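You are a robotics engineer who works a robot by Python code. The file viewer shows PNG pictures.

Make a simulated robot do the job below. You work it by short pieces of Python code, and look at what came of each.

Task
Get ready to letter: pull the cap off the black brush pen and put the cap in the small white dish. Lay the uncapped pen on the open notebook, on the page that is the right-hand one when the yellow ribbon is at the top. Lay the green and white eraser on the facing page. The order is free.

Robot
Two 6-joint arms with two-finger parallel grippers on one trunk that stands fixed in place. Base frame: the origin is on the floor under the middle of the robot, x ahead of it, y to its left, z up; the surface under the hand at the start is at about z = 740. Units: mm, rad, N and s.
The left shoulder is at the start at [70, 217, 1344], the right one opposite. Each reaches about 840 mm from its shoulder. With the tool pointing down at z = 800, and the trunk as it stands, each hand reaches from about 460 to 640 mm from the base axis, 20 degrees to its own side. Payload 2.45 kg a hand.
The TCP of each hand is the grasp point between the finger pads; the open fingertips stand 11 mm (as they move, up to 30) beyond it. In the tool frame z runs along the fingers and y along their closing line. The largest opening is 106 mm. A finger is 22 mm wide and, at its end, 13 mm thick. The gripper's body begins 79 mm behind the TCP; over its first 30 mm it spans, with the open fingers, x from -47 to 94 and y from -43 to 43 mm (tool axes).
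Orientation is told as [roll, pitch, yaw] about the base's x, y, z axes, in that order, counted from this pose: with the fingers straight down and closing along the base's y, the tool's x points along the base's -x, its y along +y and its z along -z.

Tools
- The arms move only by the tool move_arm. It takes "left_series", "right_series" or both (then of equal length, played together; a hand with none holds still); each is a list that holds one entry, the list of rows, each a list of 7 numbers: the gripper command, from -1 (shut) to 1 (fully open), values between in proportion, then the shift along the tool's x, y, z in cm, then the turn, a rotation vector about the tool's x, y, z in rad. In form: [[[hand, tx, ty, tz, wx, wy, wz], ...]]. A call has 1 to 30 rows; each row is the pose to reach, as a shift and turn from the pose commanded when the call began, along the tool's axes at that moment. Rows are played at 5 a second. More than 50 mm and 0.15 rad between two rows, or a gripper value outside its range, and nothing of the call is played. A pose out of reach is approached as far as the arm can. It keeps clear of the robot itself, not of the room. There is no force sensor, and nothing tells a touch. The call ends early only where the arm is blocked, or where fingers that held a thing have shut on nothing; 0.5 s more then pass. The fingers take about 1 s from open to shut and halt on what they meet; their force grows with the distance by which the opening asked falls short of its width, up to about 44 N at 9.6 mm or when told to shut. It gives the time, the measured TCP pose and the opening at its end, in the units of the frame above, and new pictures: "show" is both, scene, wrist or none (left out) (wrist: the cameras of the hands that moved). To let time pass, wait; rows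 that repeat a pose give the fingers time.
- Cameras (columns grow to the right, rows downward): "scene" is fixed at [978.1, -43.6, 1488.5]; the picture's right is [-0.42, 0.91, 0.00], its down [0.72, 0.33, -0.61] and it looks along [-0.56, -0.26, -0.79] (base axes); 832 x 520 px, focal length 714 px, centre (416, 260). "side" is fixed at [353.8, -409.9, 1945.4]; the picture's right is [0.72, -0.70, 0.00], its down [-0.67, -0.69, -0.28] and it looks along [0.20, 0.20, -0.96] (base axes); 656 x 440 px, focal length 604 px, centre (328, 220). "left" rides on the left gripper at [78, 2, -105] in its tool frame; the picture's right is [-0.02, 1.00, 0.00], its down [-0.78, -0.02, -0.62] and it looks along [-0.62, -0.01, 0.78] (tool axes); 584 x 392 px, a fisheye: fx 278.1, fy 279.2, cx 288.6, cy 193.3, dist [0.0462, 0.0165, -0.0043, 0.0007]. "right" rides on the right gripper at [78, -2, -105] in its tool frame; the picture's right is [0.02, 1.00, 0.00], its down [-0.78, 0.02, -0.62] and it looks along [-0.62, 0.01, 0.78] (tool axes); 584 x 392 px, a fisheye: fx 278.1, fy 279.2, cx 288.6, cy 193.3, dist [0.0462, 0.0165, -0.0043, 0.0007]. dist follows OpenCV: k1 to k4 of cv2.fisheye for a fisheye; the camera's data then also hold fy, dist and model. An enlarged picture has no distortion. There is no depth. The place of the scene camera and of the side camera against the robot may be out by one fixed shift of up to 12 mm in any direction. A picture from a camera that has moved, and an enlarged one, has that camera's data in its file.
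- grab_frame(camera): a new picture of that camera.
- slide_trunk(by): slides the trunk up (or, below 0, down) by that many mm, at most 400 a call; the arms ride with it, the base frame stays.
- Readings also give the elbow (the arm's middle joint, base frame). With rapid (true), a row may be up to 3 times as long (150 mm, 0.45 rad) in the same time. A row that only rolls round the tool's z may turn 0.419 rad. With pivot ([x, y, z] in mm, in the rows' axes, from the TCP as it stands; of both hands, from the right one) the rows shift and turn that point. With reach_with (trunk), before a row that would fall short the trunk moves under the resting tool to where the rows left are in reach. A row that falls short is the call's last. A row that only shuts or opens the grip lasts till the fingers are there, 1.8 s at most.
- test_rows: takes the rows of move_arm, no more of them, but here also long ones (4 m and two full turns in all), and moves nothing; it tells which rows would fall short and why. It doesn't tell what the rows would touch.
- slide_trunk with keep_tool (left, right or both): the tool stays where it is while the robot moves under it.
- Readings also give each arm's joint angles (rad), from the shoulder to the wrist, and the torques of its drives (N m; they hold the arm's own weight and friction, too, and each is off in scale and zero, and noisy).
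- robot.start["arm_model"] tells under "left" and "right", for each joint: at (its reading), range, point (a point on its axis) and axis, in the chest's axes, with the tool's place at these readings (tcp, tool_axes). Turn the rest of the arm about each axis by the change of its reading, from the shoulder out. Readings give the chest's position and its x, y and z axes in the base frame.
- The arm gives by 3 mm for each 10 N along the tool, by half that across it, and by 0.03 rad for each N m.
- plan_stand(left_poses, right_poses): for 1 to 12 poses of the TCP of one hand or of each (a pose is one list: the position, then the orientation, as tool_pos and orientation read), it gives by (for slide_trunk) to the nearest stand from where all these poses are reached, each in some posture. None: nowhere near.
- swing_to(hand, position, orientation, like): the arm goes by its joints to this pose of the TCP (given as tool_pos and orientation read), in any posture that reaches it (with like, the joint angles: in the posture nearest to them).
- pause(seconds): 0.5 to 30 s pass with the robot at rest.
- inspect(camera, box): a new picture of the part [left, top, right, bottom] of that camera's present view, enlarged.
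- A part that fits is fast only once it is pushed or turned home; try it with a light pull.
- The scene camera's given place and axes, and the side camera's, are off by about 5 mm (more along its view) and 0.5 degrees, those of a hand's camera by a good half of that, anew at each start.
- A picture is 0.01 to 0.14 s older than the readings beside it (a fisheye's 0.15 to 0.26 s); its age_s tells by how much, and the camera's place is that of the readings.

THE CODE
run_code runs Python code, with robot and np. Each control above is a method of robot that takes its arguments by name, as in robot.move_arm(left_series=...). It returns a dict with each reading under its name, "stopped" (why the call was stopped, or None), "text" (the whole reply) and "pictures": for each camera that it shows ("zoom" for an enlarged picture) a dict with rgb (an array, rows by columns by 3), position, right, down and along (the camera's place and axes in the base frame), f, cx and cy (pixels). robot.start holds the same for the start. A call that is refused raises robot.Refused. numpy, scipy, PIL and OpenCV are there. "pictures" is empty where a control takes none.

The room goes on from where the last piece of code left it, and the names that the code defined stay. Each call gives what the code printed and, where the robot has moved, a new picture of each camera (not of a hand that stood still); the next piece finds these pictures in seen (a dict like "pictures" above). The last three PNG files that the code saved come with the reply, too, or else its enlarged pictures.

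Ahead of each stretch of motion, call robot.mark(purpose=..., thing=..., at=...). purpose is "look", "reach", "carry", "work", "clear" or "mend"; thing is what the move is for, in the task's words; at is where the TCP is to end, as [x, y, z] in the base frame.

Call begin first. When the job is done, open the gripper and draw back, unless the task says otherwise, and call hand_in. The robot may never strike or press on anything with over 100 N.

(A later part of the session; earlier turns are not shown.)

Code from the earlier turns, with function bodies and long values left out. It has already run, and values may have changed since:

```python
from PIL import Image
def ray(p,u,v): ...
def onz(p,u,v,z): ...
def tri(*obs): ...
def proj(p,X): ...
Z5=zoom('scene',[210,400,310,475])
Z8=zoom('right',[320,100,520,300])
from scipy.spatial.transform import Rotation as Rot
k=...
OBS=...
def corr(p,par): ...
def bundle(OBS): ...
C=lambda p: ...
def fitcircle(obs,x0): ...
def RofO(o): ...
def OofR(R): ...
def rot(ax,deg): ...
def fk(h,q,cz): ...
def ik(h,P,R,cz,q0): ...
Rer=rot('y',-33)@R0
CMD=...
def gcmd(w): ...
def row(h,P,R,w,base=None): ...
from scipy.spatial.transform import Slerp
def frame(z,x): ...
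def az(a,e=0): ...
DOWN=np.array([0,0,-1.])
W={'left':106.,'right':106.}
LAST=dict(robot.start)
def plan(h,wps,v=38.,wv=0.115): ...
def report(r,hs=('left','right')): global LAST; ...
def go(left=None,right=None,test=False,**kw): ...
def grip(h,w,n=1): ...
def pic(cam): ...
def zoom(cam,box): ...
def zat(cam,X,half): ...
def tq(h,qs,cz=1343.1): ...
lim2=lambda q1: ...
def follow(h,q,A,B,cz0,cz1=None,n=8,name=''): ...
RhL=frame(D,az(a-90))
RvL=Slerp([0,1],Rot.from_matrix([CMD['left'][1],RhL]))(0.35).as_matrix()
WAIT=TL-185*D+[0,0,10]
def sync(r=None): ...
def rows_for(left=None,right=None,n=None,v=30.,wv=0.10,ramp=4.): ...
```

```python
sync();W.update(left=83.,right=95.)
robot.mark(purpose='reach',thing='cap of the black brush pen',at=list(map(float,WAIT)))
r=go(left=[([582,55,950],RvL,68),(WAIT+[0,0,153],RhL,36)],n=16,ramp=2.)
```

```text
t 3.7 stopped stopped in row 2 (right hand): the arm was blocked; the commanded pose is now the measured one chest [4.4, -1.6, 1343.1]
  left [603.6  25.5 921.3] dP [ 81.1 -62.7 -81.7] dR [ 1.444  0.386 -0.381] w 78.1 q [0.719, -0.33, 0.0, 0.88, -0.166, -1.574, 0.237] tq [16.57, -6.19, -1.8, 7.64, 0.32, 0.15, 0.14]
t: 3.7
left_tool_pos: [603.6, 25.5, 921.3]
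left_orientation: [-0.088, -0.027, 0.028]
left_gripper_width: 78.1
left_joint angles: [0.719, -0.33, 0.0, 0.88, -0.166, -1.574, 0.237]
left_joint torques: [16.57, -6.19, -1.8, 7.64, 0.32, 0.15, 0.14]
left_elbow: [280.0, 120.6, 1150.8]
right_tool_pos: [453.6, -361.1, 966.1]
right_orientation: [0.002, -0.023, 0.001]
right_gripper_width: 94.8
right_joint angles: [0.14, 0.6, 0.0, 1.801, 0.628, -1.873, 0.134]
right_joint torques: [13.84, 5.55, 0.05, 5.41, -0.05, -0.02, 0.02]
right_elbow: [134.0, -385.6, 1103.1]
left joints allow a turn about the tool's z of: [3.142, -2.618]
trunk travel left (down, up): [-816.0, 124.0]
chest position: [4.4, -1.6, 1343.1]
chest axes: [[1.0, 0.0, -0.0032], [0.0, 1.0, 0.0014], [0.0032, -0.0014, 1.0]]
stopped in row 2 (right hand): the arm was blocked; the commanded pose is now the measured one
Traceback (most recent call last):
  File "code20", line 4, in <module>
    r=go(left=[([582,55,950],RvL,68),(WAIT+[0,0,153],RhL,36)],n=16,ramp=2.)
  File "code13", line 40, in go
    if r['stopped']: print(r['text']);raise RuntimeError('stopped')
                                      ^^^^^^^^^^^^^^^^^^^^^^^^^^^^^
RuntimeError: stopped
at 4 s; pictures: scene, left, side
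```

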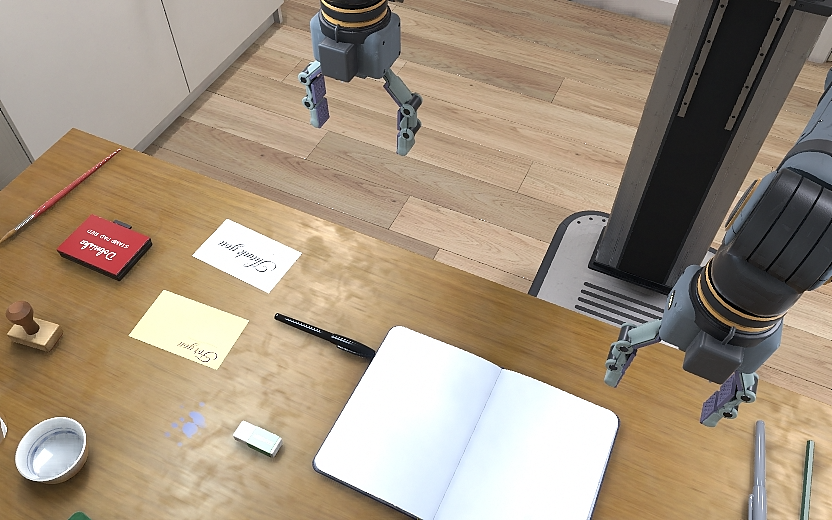

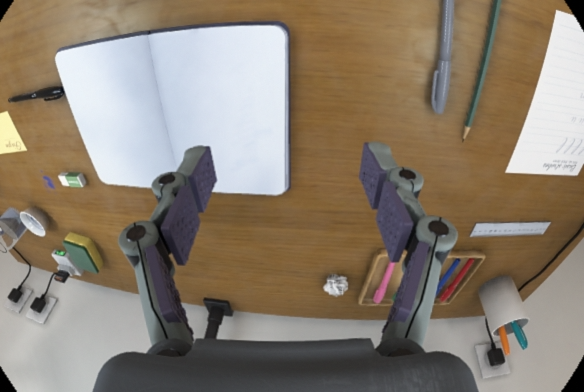

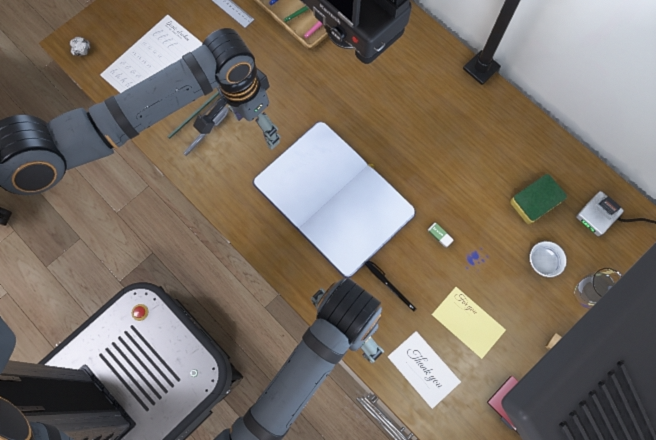

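```python
sync();W.update(left=78.,right=95.)
def check(rs,verbose=False):
    for k,v in rs.items():
        h=k.split('_')[0];q=np.array(LAST[h+'_joint angles']);P0,Rc=CMD[h];out=[]
        for rw in v[0]:
            q,e=ik(h,P0+Rc@np.array(rw[1:4])*10,Rc@Rot.from_rotvec(rw[4:]).as_matrix(),LAST['chest position'][2],q)
            out.append(np.r_[q,e,q[1]-lim2(q[0])])
        out=np.array(out)
        print(h,len(out),'rows; body margin',out[:,8].round(2),'ik err',out[:,7].max().round(1),'q6 min',out[:,5].min().round(2),'last q',out[-1,:7].round(2))
        if verbose: print(out.round(2))
RvL=Slerp([0,1],Rot.from_matrix([CMD['left'][1],RhL]))(0.15).as_matrix()
wp=[([596,80,938],RvL,68),(WAIT+[0,0,153],RhL,36)]
check(rows_for(left=wp,n=17,ramp=2.))
robot.mark(purpose='reach',thing='cap of the black brush pen',at=list(map(float,WAIT)))
r=go(left=wp,n=17,ramp=2.)
```

```text
left 17 rows; body margin [0.03 0.08 0.12 0.14 0.17 0.2  0.23 0.26 0.29 0.31 0.34 0.36 0.37 0.38
 0.38 0.37 0.37] ik err 0.0 q6 min -1.64 last q [-0.02  0.18  0.    1.53  1.78 -1.05 -0.06]
t 8.4 stopped None chest [3.2, -0.5, 1343.9]
  left [ 520.7   88.5 1003.5] dP [-1.8  0.3  0.5] dR [ 0.001 -0.004  0.002] w 35.2 q [-0.037, 0.185, 0.0, 1.559, 1.785, -1.049, -0.063] tq [7.63, -0.26, -1.81, 8.78, 1.53, 0.1, 0.15]
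at 8 s; pictures: scene, left, side
```

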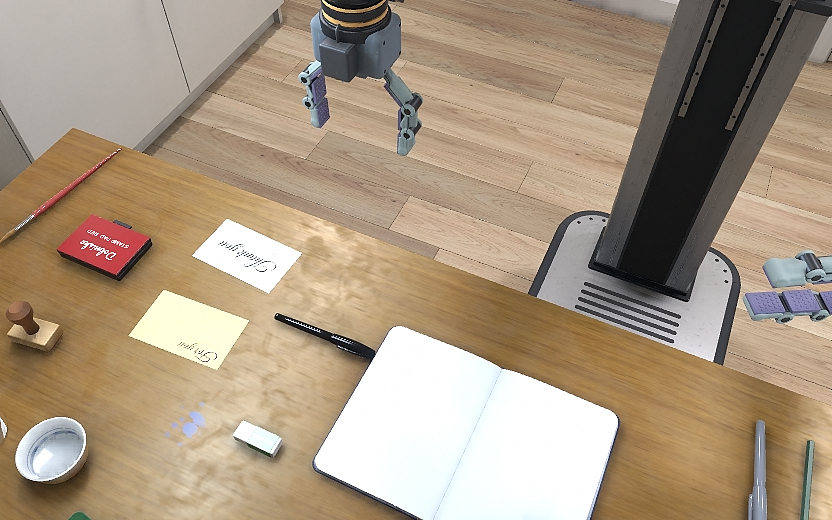

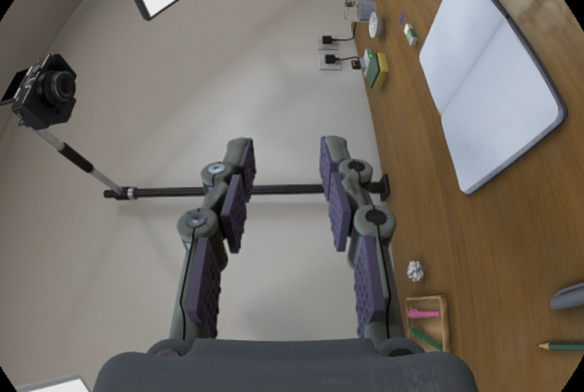

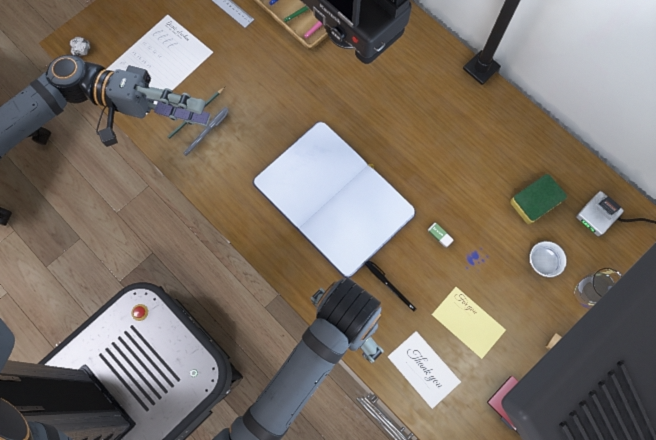

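```python
rows_for.__defaults__=(None,None,None,34.,0.11,2.)
YL1=zoom('scene',[720,230,832,340]);YL2=zoom('side',[140,75,230,140]);YL3=zoom('left',[195,100,385,290]);PL1=(np.array(LAST['left_tool_pos']),RofO(LAST['left_orientation']))
for n,p in (('a',YL1),('b',YL2),('c',YL3)): np.save('yl'+n,p['rgb'])
robot.mark(purpose='reach',thing='green and white eraser',at=[739,-349,773])
r=go(right=[([705,-349,978],Rer,76)])
Y0=zat('right',[748,-349,750],45)
r=robot.slide_trunk(by=-153)
for h in CMD: CMD[h]=(CMD[h][0]-[0,0,153],CMD[h][1])
report(r);print(r['text'][-300:])
Y1=zat('right',[748,-349,750],100)
Y2=zat('scene',[735,-349,790],80)
Y3=zat('side',[735,-349,775],45)
```

```text
t 11.8 stopped None chest [3.9, -0.6, 1343.5]
  right [ 704.7 -349.5  979.6] dP [-0.3 -0.5  1.6] dR [-0.003  0.003 -0.   ] w 74.7 q [0.646, 0.283, 0.0, 1.096, 0.302, -1.182, -0.14] tq [24.05, 2.86, -0.08, 7.29, 0.01, 0.59, 0.07]
t 14.4 stopped None chest [1.9, -0.4, 1191.8]
  left [520.4  90.2 851.1] dP [-2.1  2.   1.1] dR [ 0.001 -0.004  0.002] w 35.2 q [-0.037, 0.187, 0.0, 1.557, 1.787, -1.049, -0.065] tq [8.68, -0.15, -1.81, 8.14, 1.53, -0.06, 0.08]
  right [ 704.8 -349.1  828.1] dP [-0.2 -0.1  3.1] dR [-0.004 -0.001  0.002] w 74.7 q [0.648, 0.283, 0.0, 1.094, 0.3, -1.182, -0.14] tq [23.18, 3.11, -0.01, 7.34, 0.22, 0.6, 0.07]
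 0.283, 0.0, 1.094, 0.3, -1.182, -0.14]
right_joint torques: [23.18, 3.11, -0.01, 7.34, 0.22, 0.6, 0.07]
right_elbow: [264.4, -299.1, 979.3]
trunk travel left (down, up): [-663.0, 277.0]
chest position: [1.9, -0.4, 1191.8]
chest axes: [[1.0, 0.0, -0.0028], [0.0, 1.0, 0.0003], [0.0028, -0.0003, 1.0]]
at 14 s; pictures: scene, right, left, side, 180_zoom.png, 182_zoom.png, 184_zoom.png
```

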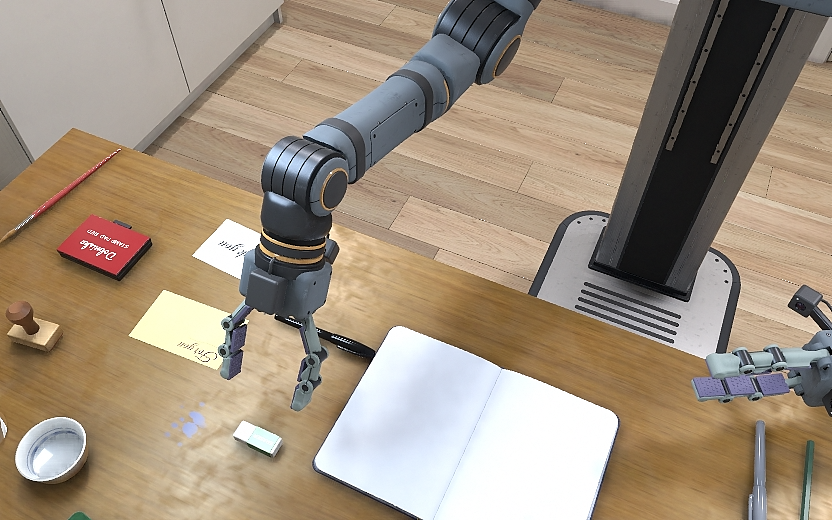

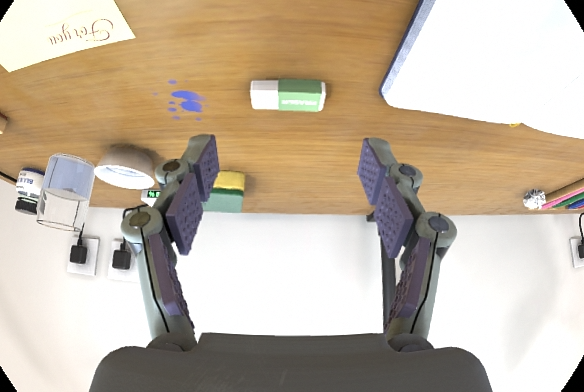

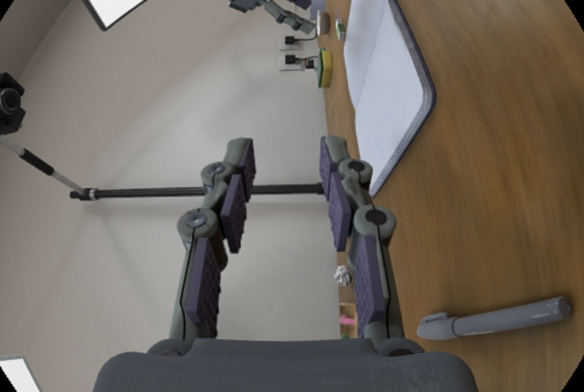

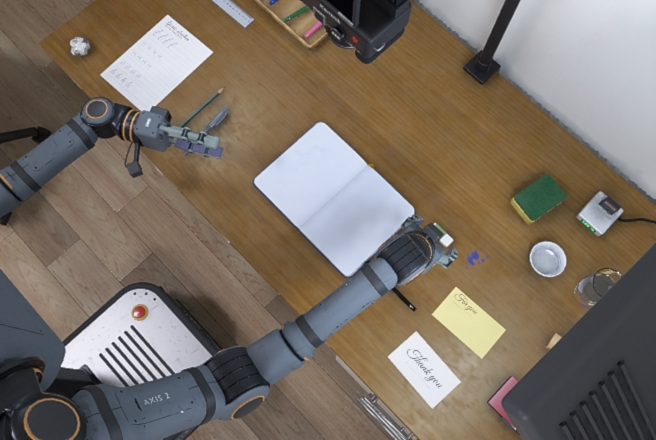

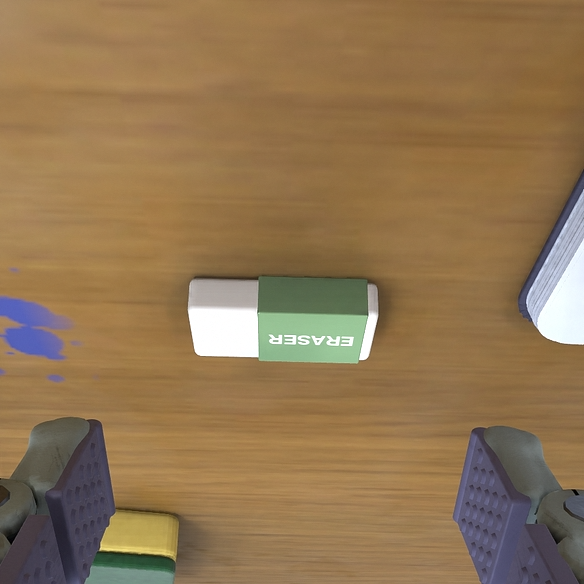

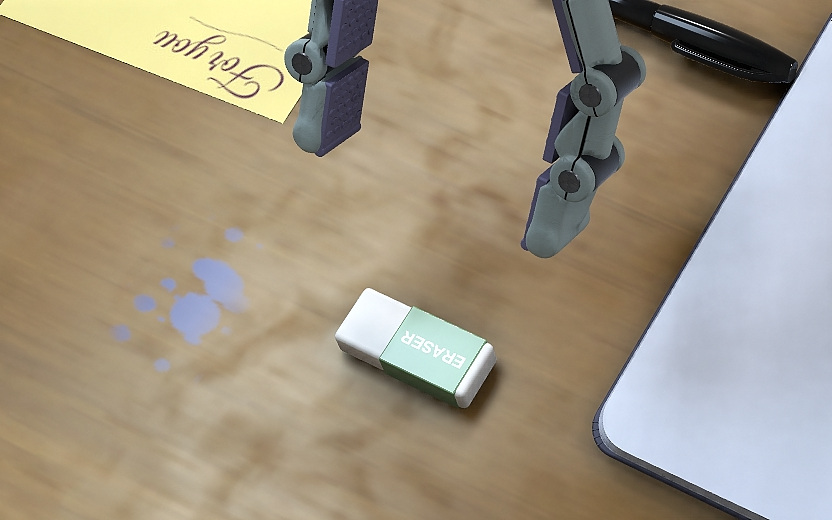

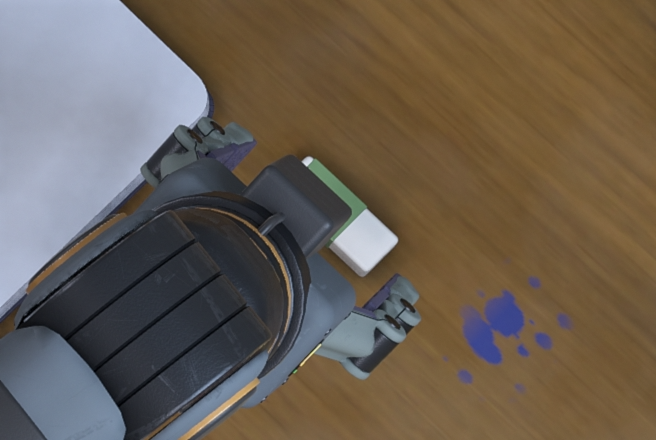

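```python
def save(p,n): Image.fromarray(p['rgb'] if isinstance(p,dict) else p).save(n+'.png')
def meas(h): return np.array(LAST[h+'_tool_pos'],float),RofO(LAST[h+'_orientation'])
PR1=meas('right');PL2=meas('left')
Y4=zoom('scene',[680,325,800,420])
Y5=zoom('right',[110,10,230,130])
save(Y0,'a');save(Y4,'b');save(Y5,'c')
```

```text
at 14 s; pictures: a.png, b.png, c.png
```

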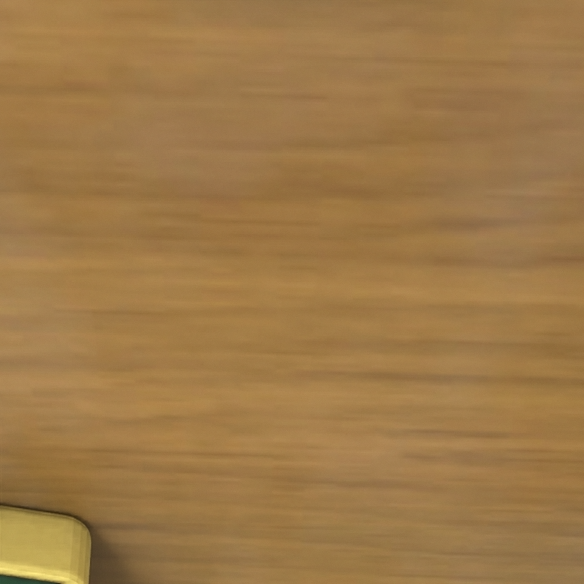

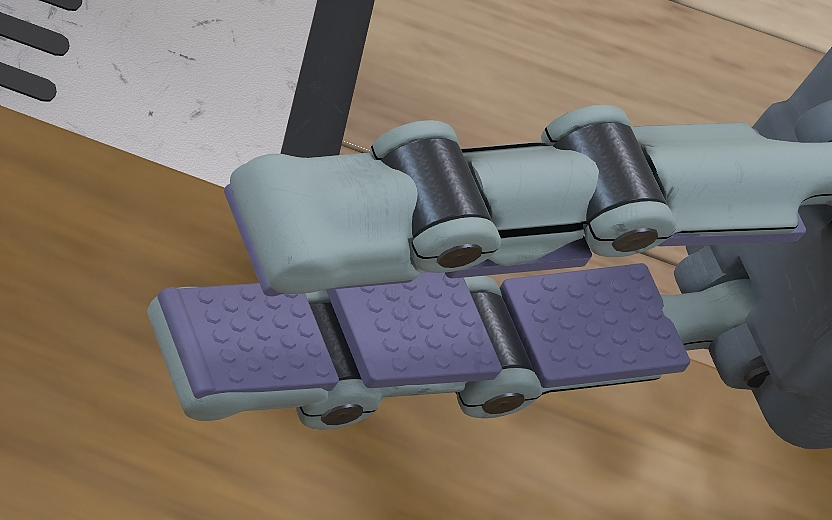

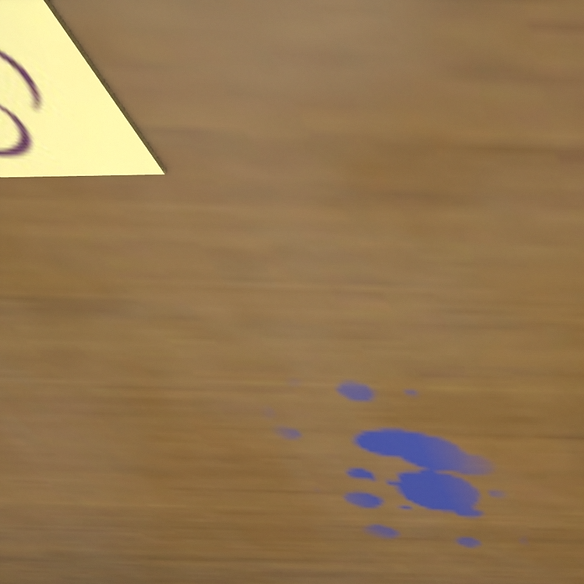

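```python
Y6=zoom('side',[160,115,245,175])
save(YL3,'d');save(Y6,'e');save(YL1,'f')
```

```text
at 14 s; pictures: d.png, e.png, f.png
```

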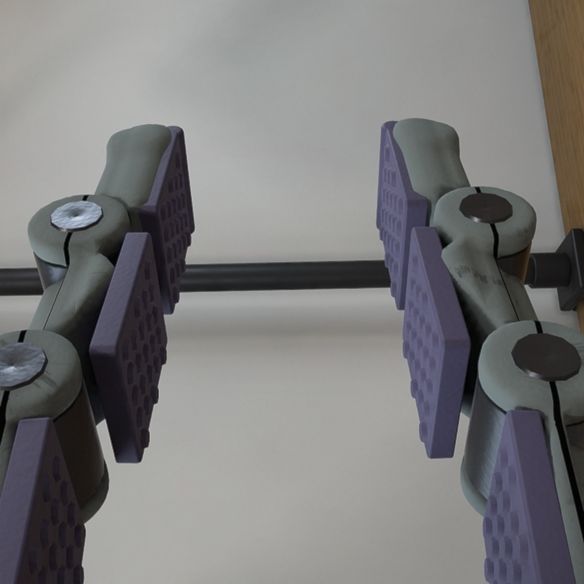

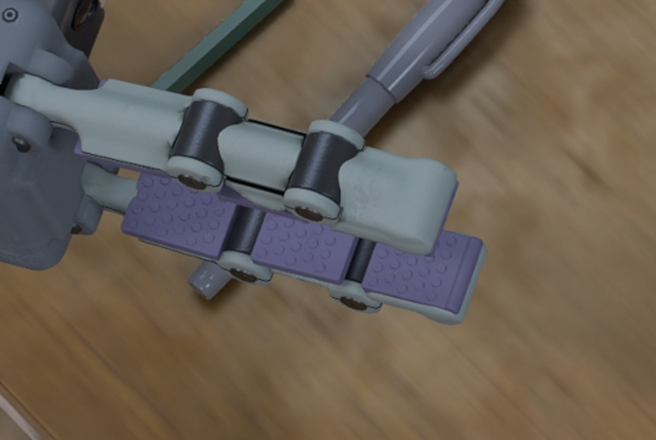

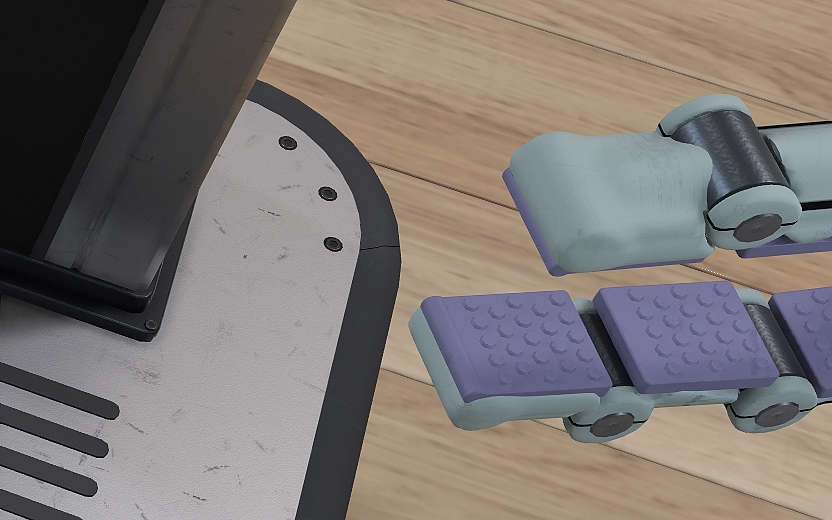

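```python
Y7=zoom('left',[195,100,385,290])
OBS.update({'wd1':[(Y2,234,235),(Y3,465,376),(Y5,355,391)],'wd2':[(Y2,122,333),(Y3,564,321),(Y5,381,531)],'wd3':[(Y2,162,365),(Y3,534,283),(Y5,468,542)],'wd4':[(Y2,145,303),(Y3,543,341),(Y5,363,499)],
'Ltc':[(Y4,161,289),(Y6,459,313),(Y7,386,122)],'Ltf':[(Y4,197,391),(Y6,483,240),(Y7,377,224)],'Lbf':[(Y4,338,383),(Y7,397,308)],'Lbc':[(Y6,364,288),(Y7,408,198)],
'Lp1':[(Y6,352,303),(Y7,486,209)],'Lp2':[(Y6,310,213),(Y7,75,216)],'Lp3':[(Y6,243,275),(Y7,546,356)],'Lp4':[(Y6,194,182),(Y7,12,365)],
'Rtf':[(Y2,324,155),(Y1,116,512),(Y3,396,273)],'Rtc':[(Y2,361,126),(Y1,101,421)]})
OBS['yC']+=[(Y5,165,174)]
for n,uv in dict(e1=(258,312),e2=(367,314),e3=(358,363),e4=(259,361)).items(): OBS[n].append((Y1,*uv))
PAR=bundle(OBS)
def T(n): return tri(*[(C(p),u,v) for p,u,v in OBS[n]])[0]
for n in OBS:
    if n[0]=='L': print(n,PL2[1].T@(T(n)-PL2[0]))
    if n[0]=='R': print(n,PR1[1].T@(T(n)-PR1[0]))
def ontool(p,pose,u,v,ax,val):
    o,d=ray(C(p),u,v);o=pose[1].T@(o-pose[0]);d=pose[1].T@d
    return (o+d*(val-o[ax])/d[ax]).round(1)
print([ontool(Y1,PR1,*uv,0,x) for uv,x in [((101,421),11),((473,429),11),((116,512),-11),((453,518),-11)]])
print([ontool(Y7,PL2,*uv,0,x) for uv,x in [((182,127),11),((385,122),11),((194,229),-11),((377,224),-11)]])
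print('eraser ends',[onz(C(Z5),u,v,T('e1')[2]-1).round(1) for u,v in [(299,139),(227,246),(574,268),(503,382)]])
```

```text
cost 20.041647405815013 table 740.0517997970563 1.3531283277121118
[[ 0.    -0.001  0.    -1.475 -3.646 -1.602]
 [-0.002  0.006  0.004  0.539 -0.755 -0.023]
 [-0.001 -0.003  0.001  0.755  1.494  3.668]
 [ 0.003 -0.004  0.006  0.381 -0.844  0.99 ]] [-1.622 -4.625  5.902]
wA [ 485.8 -571.5  740.5] [1.3 1.8 1.4]
wB [ 494.9 -444.4  740.5] [1.3 1.5 1.4]
wC [ 570.5 -449.6  740.6] [1.3 1.5 1.4]
wD [ 561.3 -577.   740.6] [1.3 1.8 1.4]
yA [ 623.7 -576.4  740.5] [1.3 1.9 1.4]
yB [ 617.1 -449.3  740.6] [1.3 1.6 1.4]
yC [ 693.  -445.6  740.7] [1.2 1.6 1.4]
yD [ 699.4 -572.9  740.6] [1.4 1.9 1.4]
spN [ 550.7 -135.2  745.9] [1.4 1.  1.8]
spF [ 750.9 -137.7  748.6] [2.5 1.7 3. ]
e1 [ 738.  -357.6  752.2] [1.3 1.3 1.3]
e2 [ 737.9 -328.1  752. ] [1.3 1.3 1.3]
e3 [ 758.9 -327.9  752.5] [1.4 1.3 1.3]
e4 [ 758.9 -357.6  752.5] [1.3 1.4 1.3]
tail [ 599.  -420.9  745.1] [1.4 1.6 1.8]
mouth [ 598.3 -339.4  747.2] [1.4 1.4 1.8]
capend [ 597.9 -281.7  748.9] [1.4 1.3 1.8]
wd1 [ 737.8 -435.6  740.5] [1.3 1.6 1.4]
wd2 [ 785.1 -449.   740.5] [1.4 1.6 1.4]
wd3 [ 788.9 -429.   740.5] [1.4 1.6 1.4]
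wd4 [ 772.5 -448.4  740.5] [1.4 1.6 1.4]
Ltc [525.2  59.6 832.8] [1.6 1.  1.4]
Ltf [544.3  70.4 833.5] [1.6 1.  1.4]
Lbf [530.9  93.9 832.5] [1.6 1.  1.4]
Lbc [511.5  82.7 832.1] [1.6 1.  1.4]
Lp1 [507.9  86.7 821.1] [1.6 1.1 1.4]
Lp2 [508.3  85.9 883.2] [1.6 1.  1.3]
Lp3 [492.1 114.3 820.2] [1.6 1.1 1.4]
Lp4 [492.4 113.8 884.1] [1.6 1.  1.3]
Rtf [ 725.4 -386.8  816.6] [1.3 1.4 1.2]
Rtc [ 706.7 -386.9  805. ] [1.3 1.4 1.2]
Ltc [11.336 18.29  28.938]
Ltf [-10.708  17.678  29.015]
Lbf [-10.864  18.646   2.05 ]
Lbc [11.452 18.957  2.045]
Lp1 [12.687 29.946 -3.285]
Lp2 [ 12.494 -32.253  -2.318]
Lp3 [ 12.411  30.808 -35.038]
Lp4 [ 12.334 -33.091 -34.255]
Rtf [-10.833 -37.798  20.962]
Rtc [ 11.113 -37.808  20.399]
[array([ 11. , -37.6,  21. ]), array([11. , 36.9, 20.5]), array([-11. , -37.7,  21.2]), array([-11. ,  36.8,  21.1])]
[array([ 11. , -19.3,  29.5]), array([11. , 18.1, 29.5]), array([-11. , -19.2,  28.5]), array([-11. ,  17.5,  28.8])]
eraser ends [array([ 737.8, -376.4,  751.2]), array([ 758.3, -376.6,  751.2]), array([ 738.1, -324.1,  751.2]), array([ 759.1, -324.3,  751.2])]
at 14 s; pictures: 189_zoom.png
```

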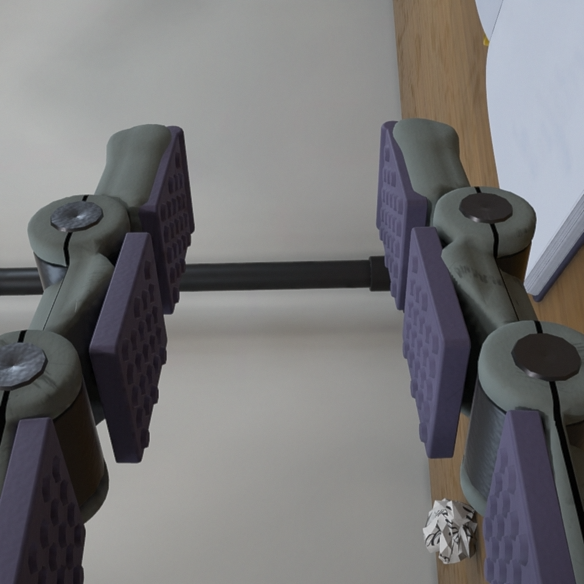

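```python
def tip(w): return 30-75*(1-np.sqrt(1-((w-7)/150)**2))
def rebase(h,k=0.7):
    CMD[h]=(CMD[h][0]+k*(np.array(LAST[h+'_tool_pos'])-CMD[h][0]),CMD[h][1])
rebase('right',0.8);rebase('left',0.7)
PE=np.array([740.2,-350.4,770.8])
robot.mark(purpose='reach',thing='green and white eraser',at=list(map(float,PE)))
r=go(right=[(PE,Rer,68)],n=6)
r=grip('right',46)
A1=zat('right',[748,-350,750],70)
A2=zat('scene',[748,-350,755],45)
```

```text
t 16.2 stopped None chest [2.3, -0.5, 1191.7]
  right [ 741.6 -350.2  771.9] dP [1.4 0.2 1.1] dR [0.003 0.002 0.002] w 68.8 q [0.881, 0.229, 0.0, 0.536, 0.293, -0.867, -0.262] tq [26.58, 1.57, -0.09, 6.73, 0.03, 0.69, 0.08]
t 16.9 stopped None chest [2.4, -0.5, 1191.7]
  left [520.9  89.2 850.2] dP [-0.1 -0.4 -0.6] dR [ 0.001 -0.004  0.002] w 35.2 q [-0.037, 0.183, 0.0, 1.555, 1.787, -1.049, -0.066] tq [7.97, 0.04, -1.78, 8.44, 1.53, 0.03, 0.16]
  right [ 742.5 -350.2  771.1] dP [2.3 0.2 0.3] dR [0.003 0.002 0.002] w 52.1 q [0.883, 0.23, 0.0, 0.531, 0.295, -0.866, -0.264] tq [25.62, 2.45, -0.09, 7.28, 0.23, 0.65, 0.0]
at 17 s; pictures: scene, right, side, 194_zoom.png, 196_zoom.png
```

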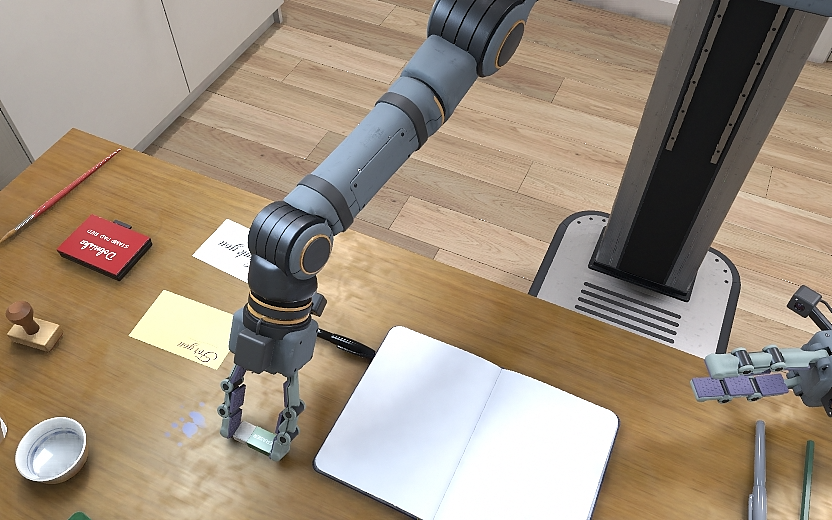

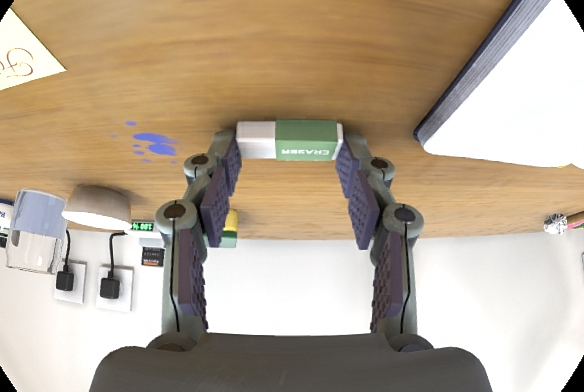

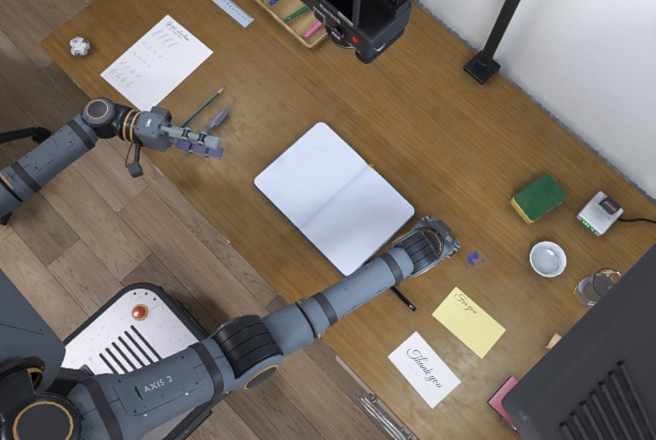

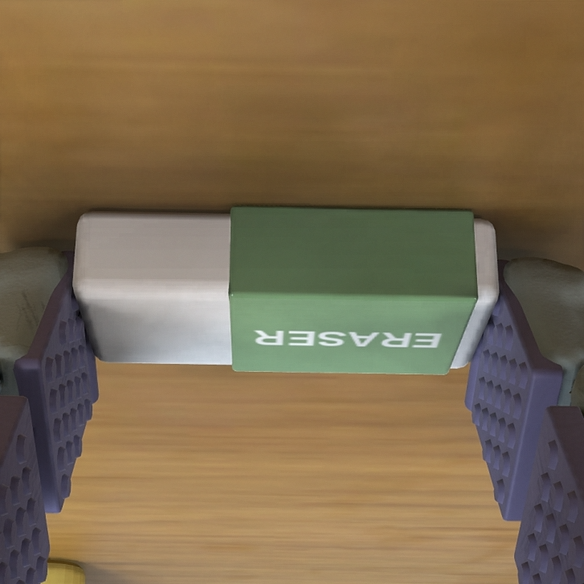

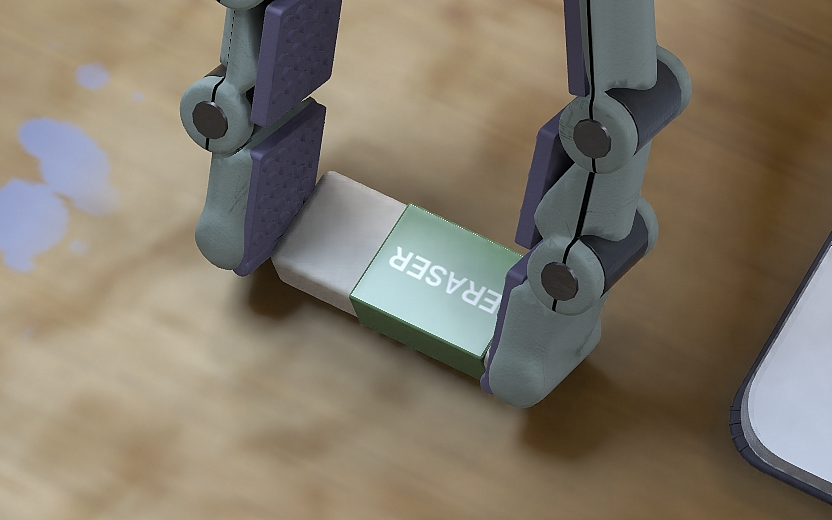

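```python
B1=zoom('left',[320,0,470,200])
B2=zoom('scene',[380,310,640,440])
B3=zoom('side',[245,165,365,285])
```

```text
at 17 s; pictures: 198_zoom.png, 199_zoom.png, 200_zoom.png
```

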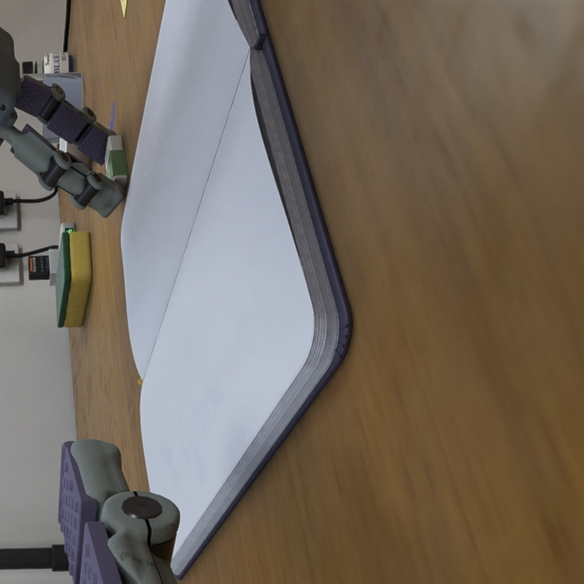

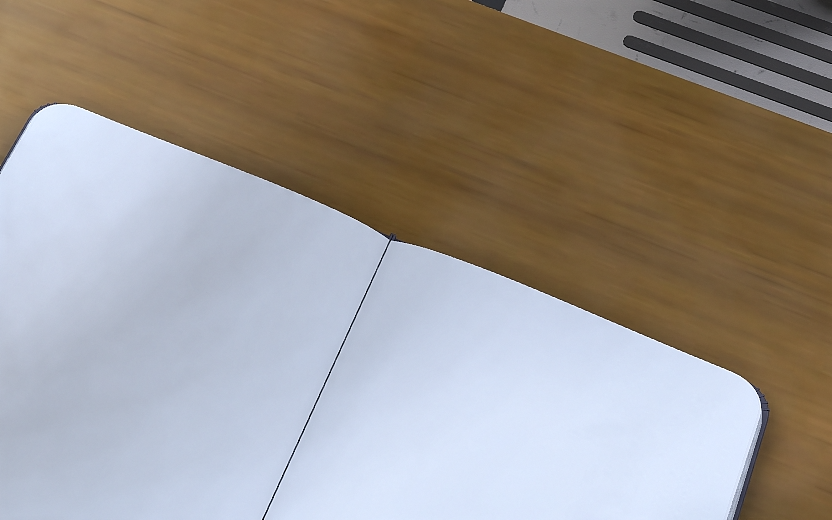

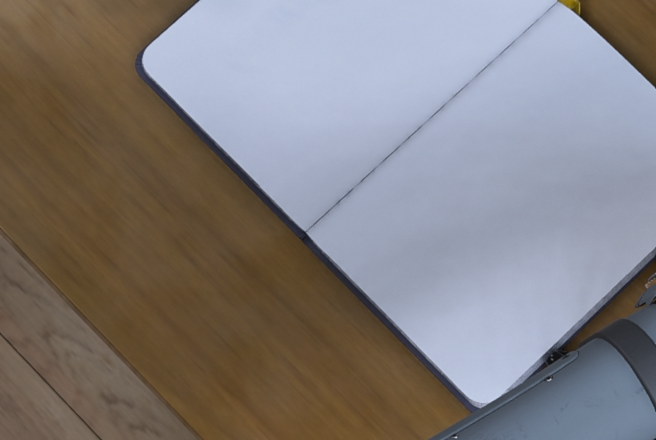

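```python
def edge_col(p,u,v0,v1):
    g=p['rgb'][v0:v1,u,2].astype(float);th=(g[-3:].mean()+np.percentile(g,20))/2+10
    i=len(g)-1
    while i>0 and g[i]>th: i-=1
    return v0+i+(th-g[i])/(g[i+1]-g[i])
sc=[(u,edge_col(B2,u,60,420)) for u in range(95,730,25)]
s3=[]
for v in range(85,385,15):
    g=B3['rgb'][v,100:520,2].astype(float);i=np.argmax(g>150);s3.append((100+i-(g[i]-150)/(g[i]-g[i-1]),v))
E=np.array([onz(C(B3),u,v,751) for u,v in s3]);m=np.abs(E[:,1]+135)>25;k=np.polyfit(E[m,1],E[m,0],1);print(k)
def onplane(p,u,v):
    o,d=ray(C(p),u,v);t=(k[0]*o[1]+k[1]-o[0])/(d[0]-k[0]*d[1]);return (o+t*d).round(1)
print([tuple(map(float,onplane(B2,u,v)[1:])) for u,v in sc])
l=[]
for v in range(60,300,15):
    g=B1['rgb'][v,235:340,2].astype(float);i=np.argmax((g<130)&(np.arange(len(g))>12));l.append(tuple(map(float,onplane(B1,235+i-.5,v)[1:])))
print(l)
print([tuple(map(float,onplane(Z8,u,edge_col(Z8,u,175,200))[1:])) for u in list(range(85,175,15))+list(range(310,500,25))])
```

```text
Traceback (most recent call last):
  File "code28", line 7, in <module>
    sc=[(u,edge_col(B2,u,60,420)) for u in range(95,730,25)]
           ~~~~~~~~^^^^^^^^^^^^^
  File "code28", line 6, in edge_col
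    return v0+i+(th-g[i])/(g[i+1]-g[i])
                           ~^^^^^
IndexError: index 360 is out of bounds for axis 0 with size 360
at 17 s; pictures: none, as the robot has not moved
```

```python
def edge_col(p,u,v0,v1,th=150):
    g=p['rgb'][v0:v1,u,2].astype(float);i=np.argmax((g>th)&(np.convolve(g>th,np.ones(8),'full')[7:]>=8))
    return v0+i-(g[i]-th)/(g[i]-g[i-1])
sc=[(u,edge_col(B2,u,int(50+0.38*u),430)) for u in range(95,730,25)]
s3=[]
for v in range(85,385,15):
    g=B3['rgb'][v,100:520,2].astype(float);i=np.argmax(g>150);s3.append((100+i-(g[i]-150)/(g[i]-g[i-1]),v))
E=np.array([onz(C(B3),u,v,751) for u,v in s3]);m=np.abs(E[:,1]+135)>25;kk=np.polyfit(E[m,1],E[m,0],1);print(kk)
def onplane(p,u,v):
    o,d=ray(C(p),u,v);t=(kk[0]*o[1]+kk[1]-o[0])/(d[0]-kk[0]*d[1]);return (o+t*d).round(1)
print([tuple(map(float,onplane(B2,u,v)[1:])) for u,v in sc])
l=[]
for v in range(60,300,15):
    g=B1['rgb'][v,235:340,2].astype(float);i=np.argmax((g<130)&(np.arange(len(g))>13));l.append(tuple(map(float,onplane(B1,235+i-.5,v)[1:])))
print(l)
print([tuple(map(float,onplane(Z8,u,edge_col(Z8,u,172,215,210))[1:])) for u in list(range(85,175,15))+list(range(310,500,25))])
```

```text
[  0.009 550.133]
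[(-258.3, 748.6), (-247.6, 748.7), (-237.0, 749.2), (-226.4, 749.3), (-216.0, 749.6), (-205.6, 750.2), (-195.2, 750.2), (-184.9, 750.3), (-174.7, 750.3), (-164.5, 749.7), (-154.4, 748.8), (-144.1, 746.5), (-133.9, 744.4), (-124.3, 747.4), (-114.6, 748.9), (-104.9, 749.7), (-95.3, 750.3), (-85.6, 750.4), (-76.0, 749.9), (-66.4, 749.8), (-56.9, 749.4), (-47.4, 749.2), (-37.9, 748.7), (-28.5, 748.3), (-19.2, 748.2), (-10.0, 748.3)]
[(-125.6, 748.4), (-116.7, 749.9), (-108.0, 750.6), (-99.5, 751.3), (-91.2, 751.3), (-83.1, 751.6), (-75.2, 751.3), (-67.5, 751.2), (-60.0, 750.9), (-52.7, 750.5), (-45.6, 750.5), (-38.6, 750.2), (-31.8, 749.9), (-25.2, 749.9), (-18.7, 749.5), (-12.4, 749.5)]
[(-265.2, 751.2), (-256.0, 751.6), (-246.8, 751.6), (-237.8, 752.1), (-228.6, 752.1), (-219.5, 752.7), (-126.4, 751.5), (-111.8, 753.3), (-96.7, 754.1), (-81.3, 754.2), (-65.4, 753.6), (-49.4, 753.0), (-33.2, 752.2), (-17.7, 752.4)]
at 17 s; pictures: none, as the robot has not moved
```

```python
Rput=rot('z',36)@Rer
PP=np.array([662,-68,782.])
wp=[([730,-335,808],rot('z',2)@Rer,46),([668,-92,808],rot('z',35)@Rer,46),(PP,Rput,46)]
check(rows_for(right=wp,n=15))
robot.mark(purpose='carry',thing='green and white eraser',at=list(map(float,PP)))
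r=go(right=wp,n=15)
A1=zat('left',[667,-64,757],45)
A2=zat('scene',[667,-64,757],45)
A3=zat('right',[667,-64,757],70)
```

```text
right 15 rows; body margin [0.6  0.58 0.55 0.52 0.49 0.45 0.4  0.36 0.31 0.26 0.21 0.17 0.12 0.1
 0.09] ik err 0.0 q6 min -1.28 last q [ 0.53 -0.17  0.    1.15  0.16 -1.2  -0.6 ]
t 21.0 stopped None chest [2.0, 1.6, 1189.9]
  right [661.8 -69.2 782.6] dP [-0.2 -1.2  0.6] dR [-0.003  0.001 -0.   ] w 52.1 q [0.52, -0.176, 0.0, 1.18, 0.155, -1.218, -0.595] tq [22.6, -2.72, 0.09, 6.97, 0.63, 0.63, -0.04]
at 21 s; pictures: scene, right, side, 204_zoom.png, 206_zoom.png, 208_zoom.png
```

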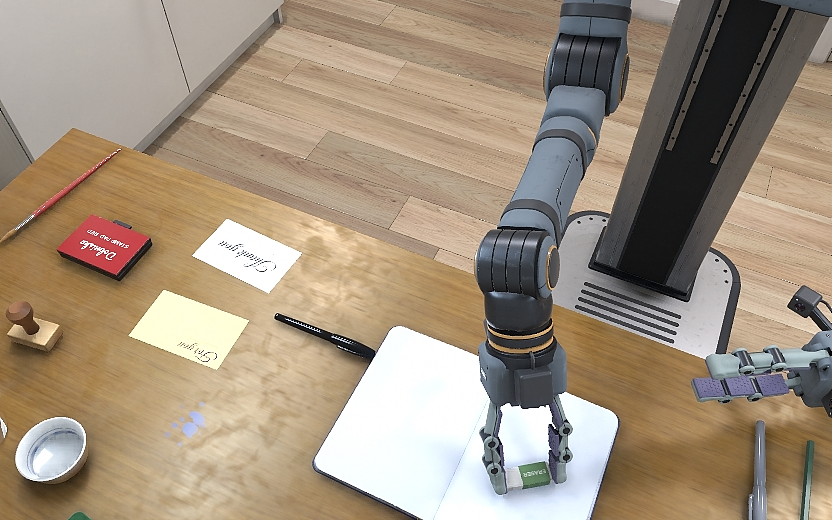

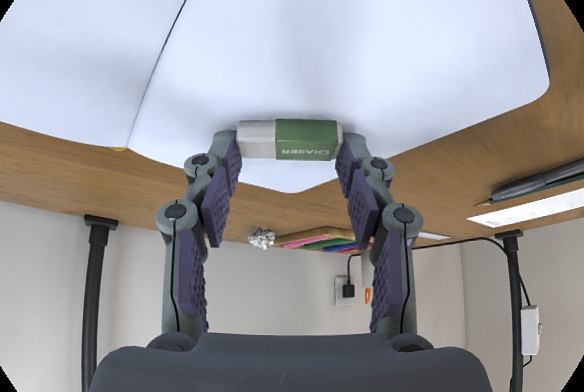

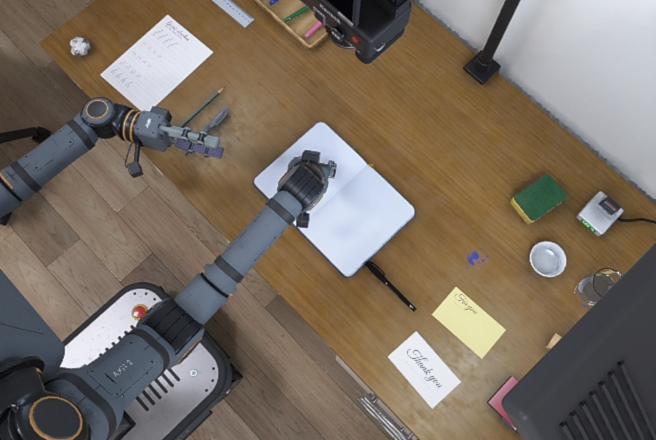

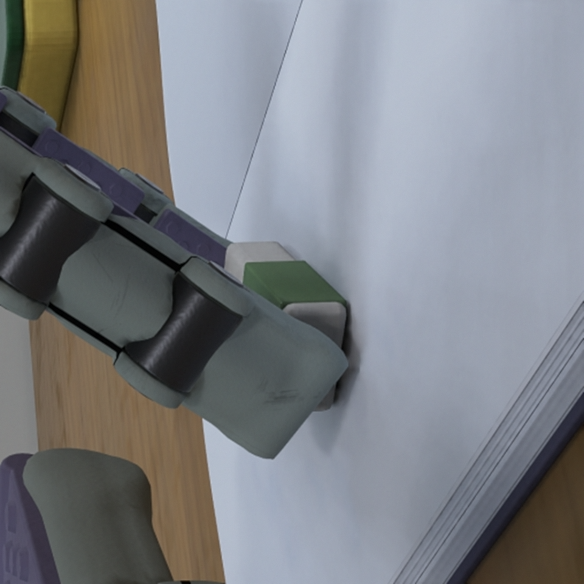

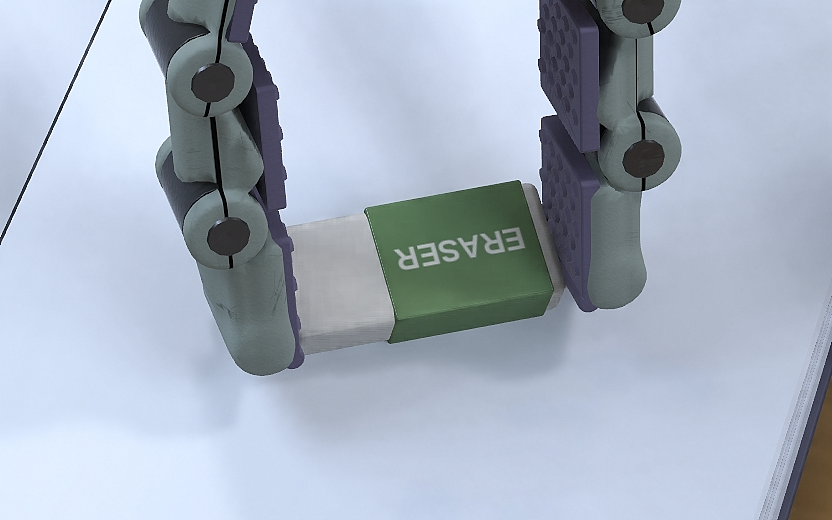

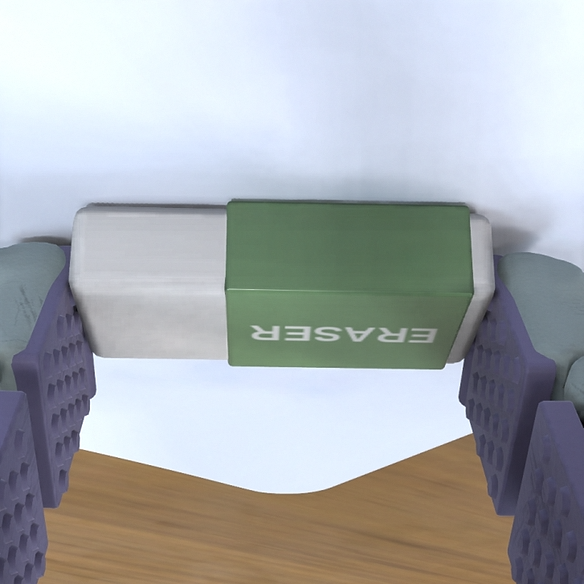

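```python
robot.mark(purpose='clear',thing='green and white eraser',at=[650,-80,815])
r=grip('right',70)
Rpk=frame(DOWN,az(-89.55))
sl=Slerp([0,1],Rot.from_matrix([Rput,Rpk]))
wp=[([648,-84,818],sl(0.04).as_matrix(),70),([606,-325,830],sl(0.92).as_matrix(),36),([598.6,-373,803],Rpk,32)]
check(rows_for(right=wp,n=14))
robot.mark(purpose='reach',thing='black brush pen',at=[598.6,-373,772])
r=go(right=wp,n=14)
PR2=meas('right')
Q1=zat('right',[598.6,-365,748],100)
Q2=zat('scene',[598.6,-360,755],55)
```

```text
t 21.7 stopped None chest [2.0, 1.6, 1189.9]
  left [520.5  89.2 849.9] dP [-0.5 -0.4 -0.9] dR [-0.001 -0.005  0.002] w 35.2 q [-0.035, 0.183, 0.0, 1.555, 1.787, -1.049, -0.066] tq [7.75, 0.08, -2.01, 8.54, 1.53, 0.05, 0.16]
  right [662.  -69.4 782.4] dP [ 0.  -1.4  0.4] dR [-0.004  0.002 -0.   ] w 69.7 q [0.522, -0.176, 0.0, 1.178, 0.155, -1.218, -0.595] tq [21.74, -2.81, 0.05, 7.03, 0.51, 0.57, -0.02]
right 14 rows; body margin [0.09 0.11 0.15 0.2  0.26 0.32 0.38 0.43 0.48 0.52 0.57 0.61 0.63 0.65] ik err 0.0 q6 min -1.8 last q [ 0.74  0.31  0.    0.96  0.23 -1.72 -1.76]
t 25.6 stopped None chest [3.0, -0.8, 1190.7]
  right [ 600.  -373.   803.3] dP [1.4 0.  0.3] dR [-0.002 -0.    -0.005] w 32.9 q [0.724, 0.314, 0.0, 0.991, 0.234, -1.731, -1.747] tq [22.99, 2.65, -0.11, 6.47, -0.2, 0.03, 0.07]
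at 26 s; pictures: scene, right, side, 214_zoom.png, 216_zoom.png
```

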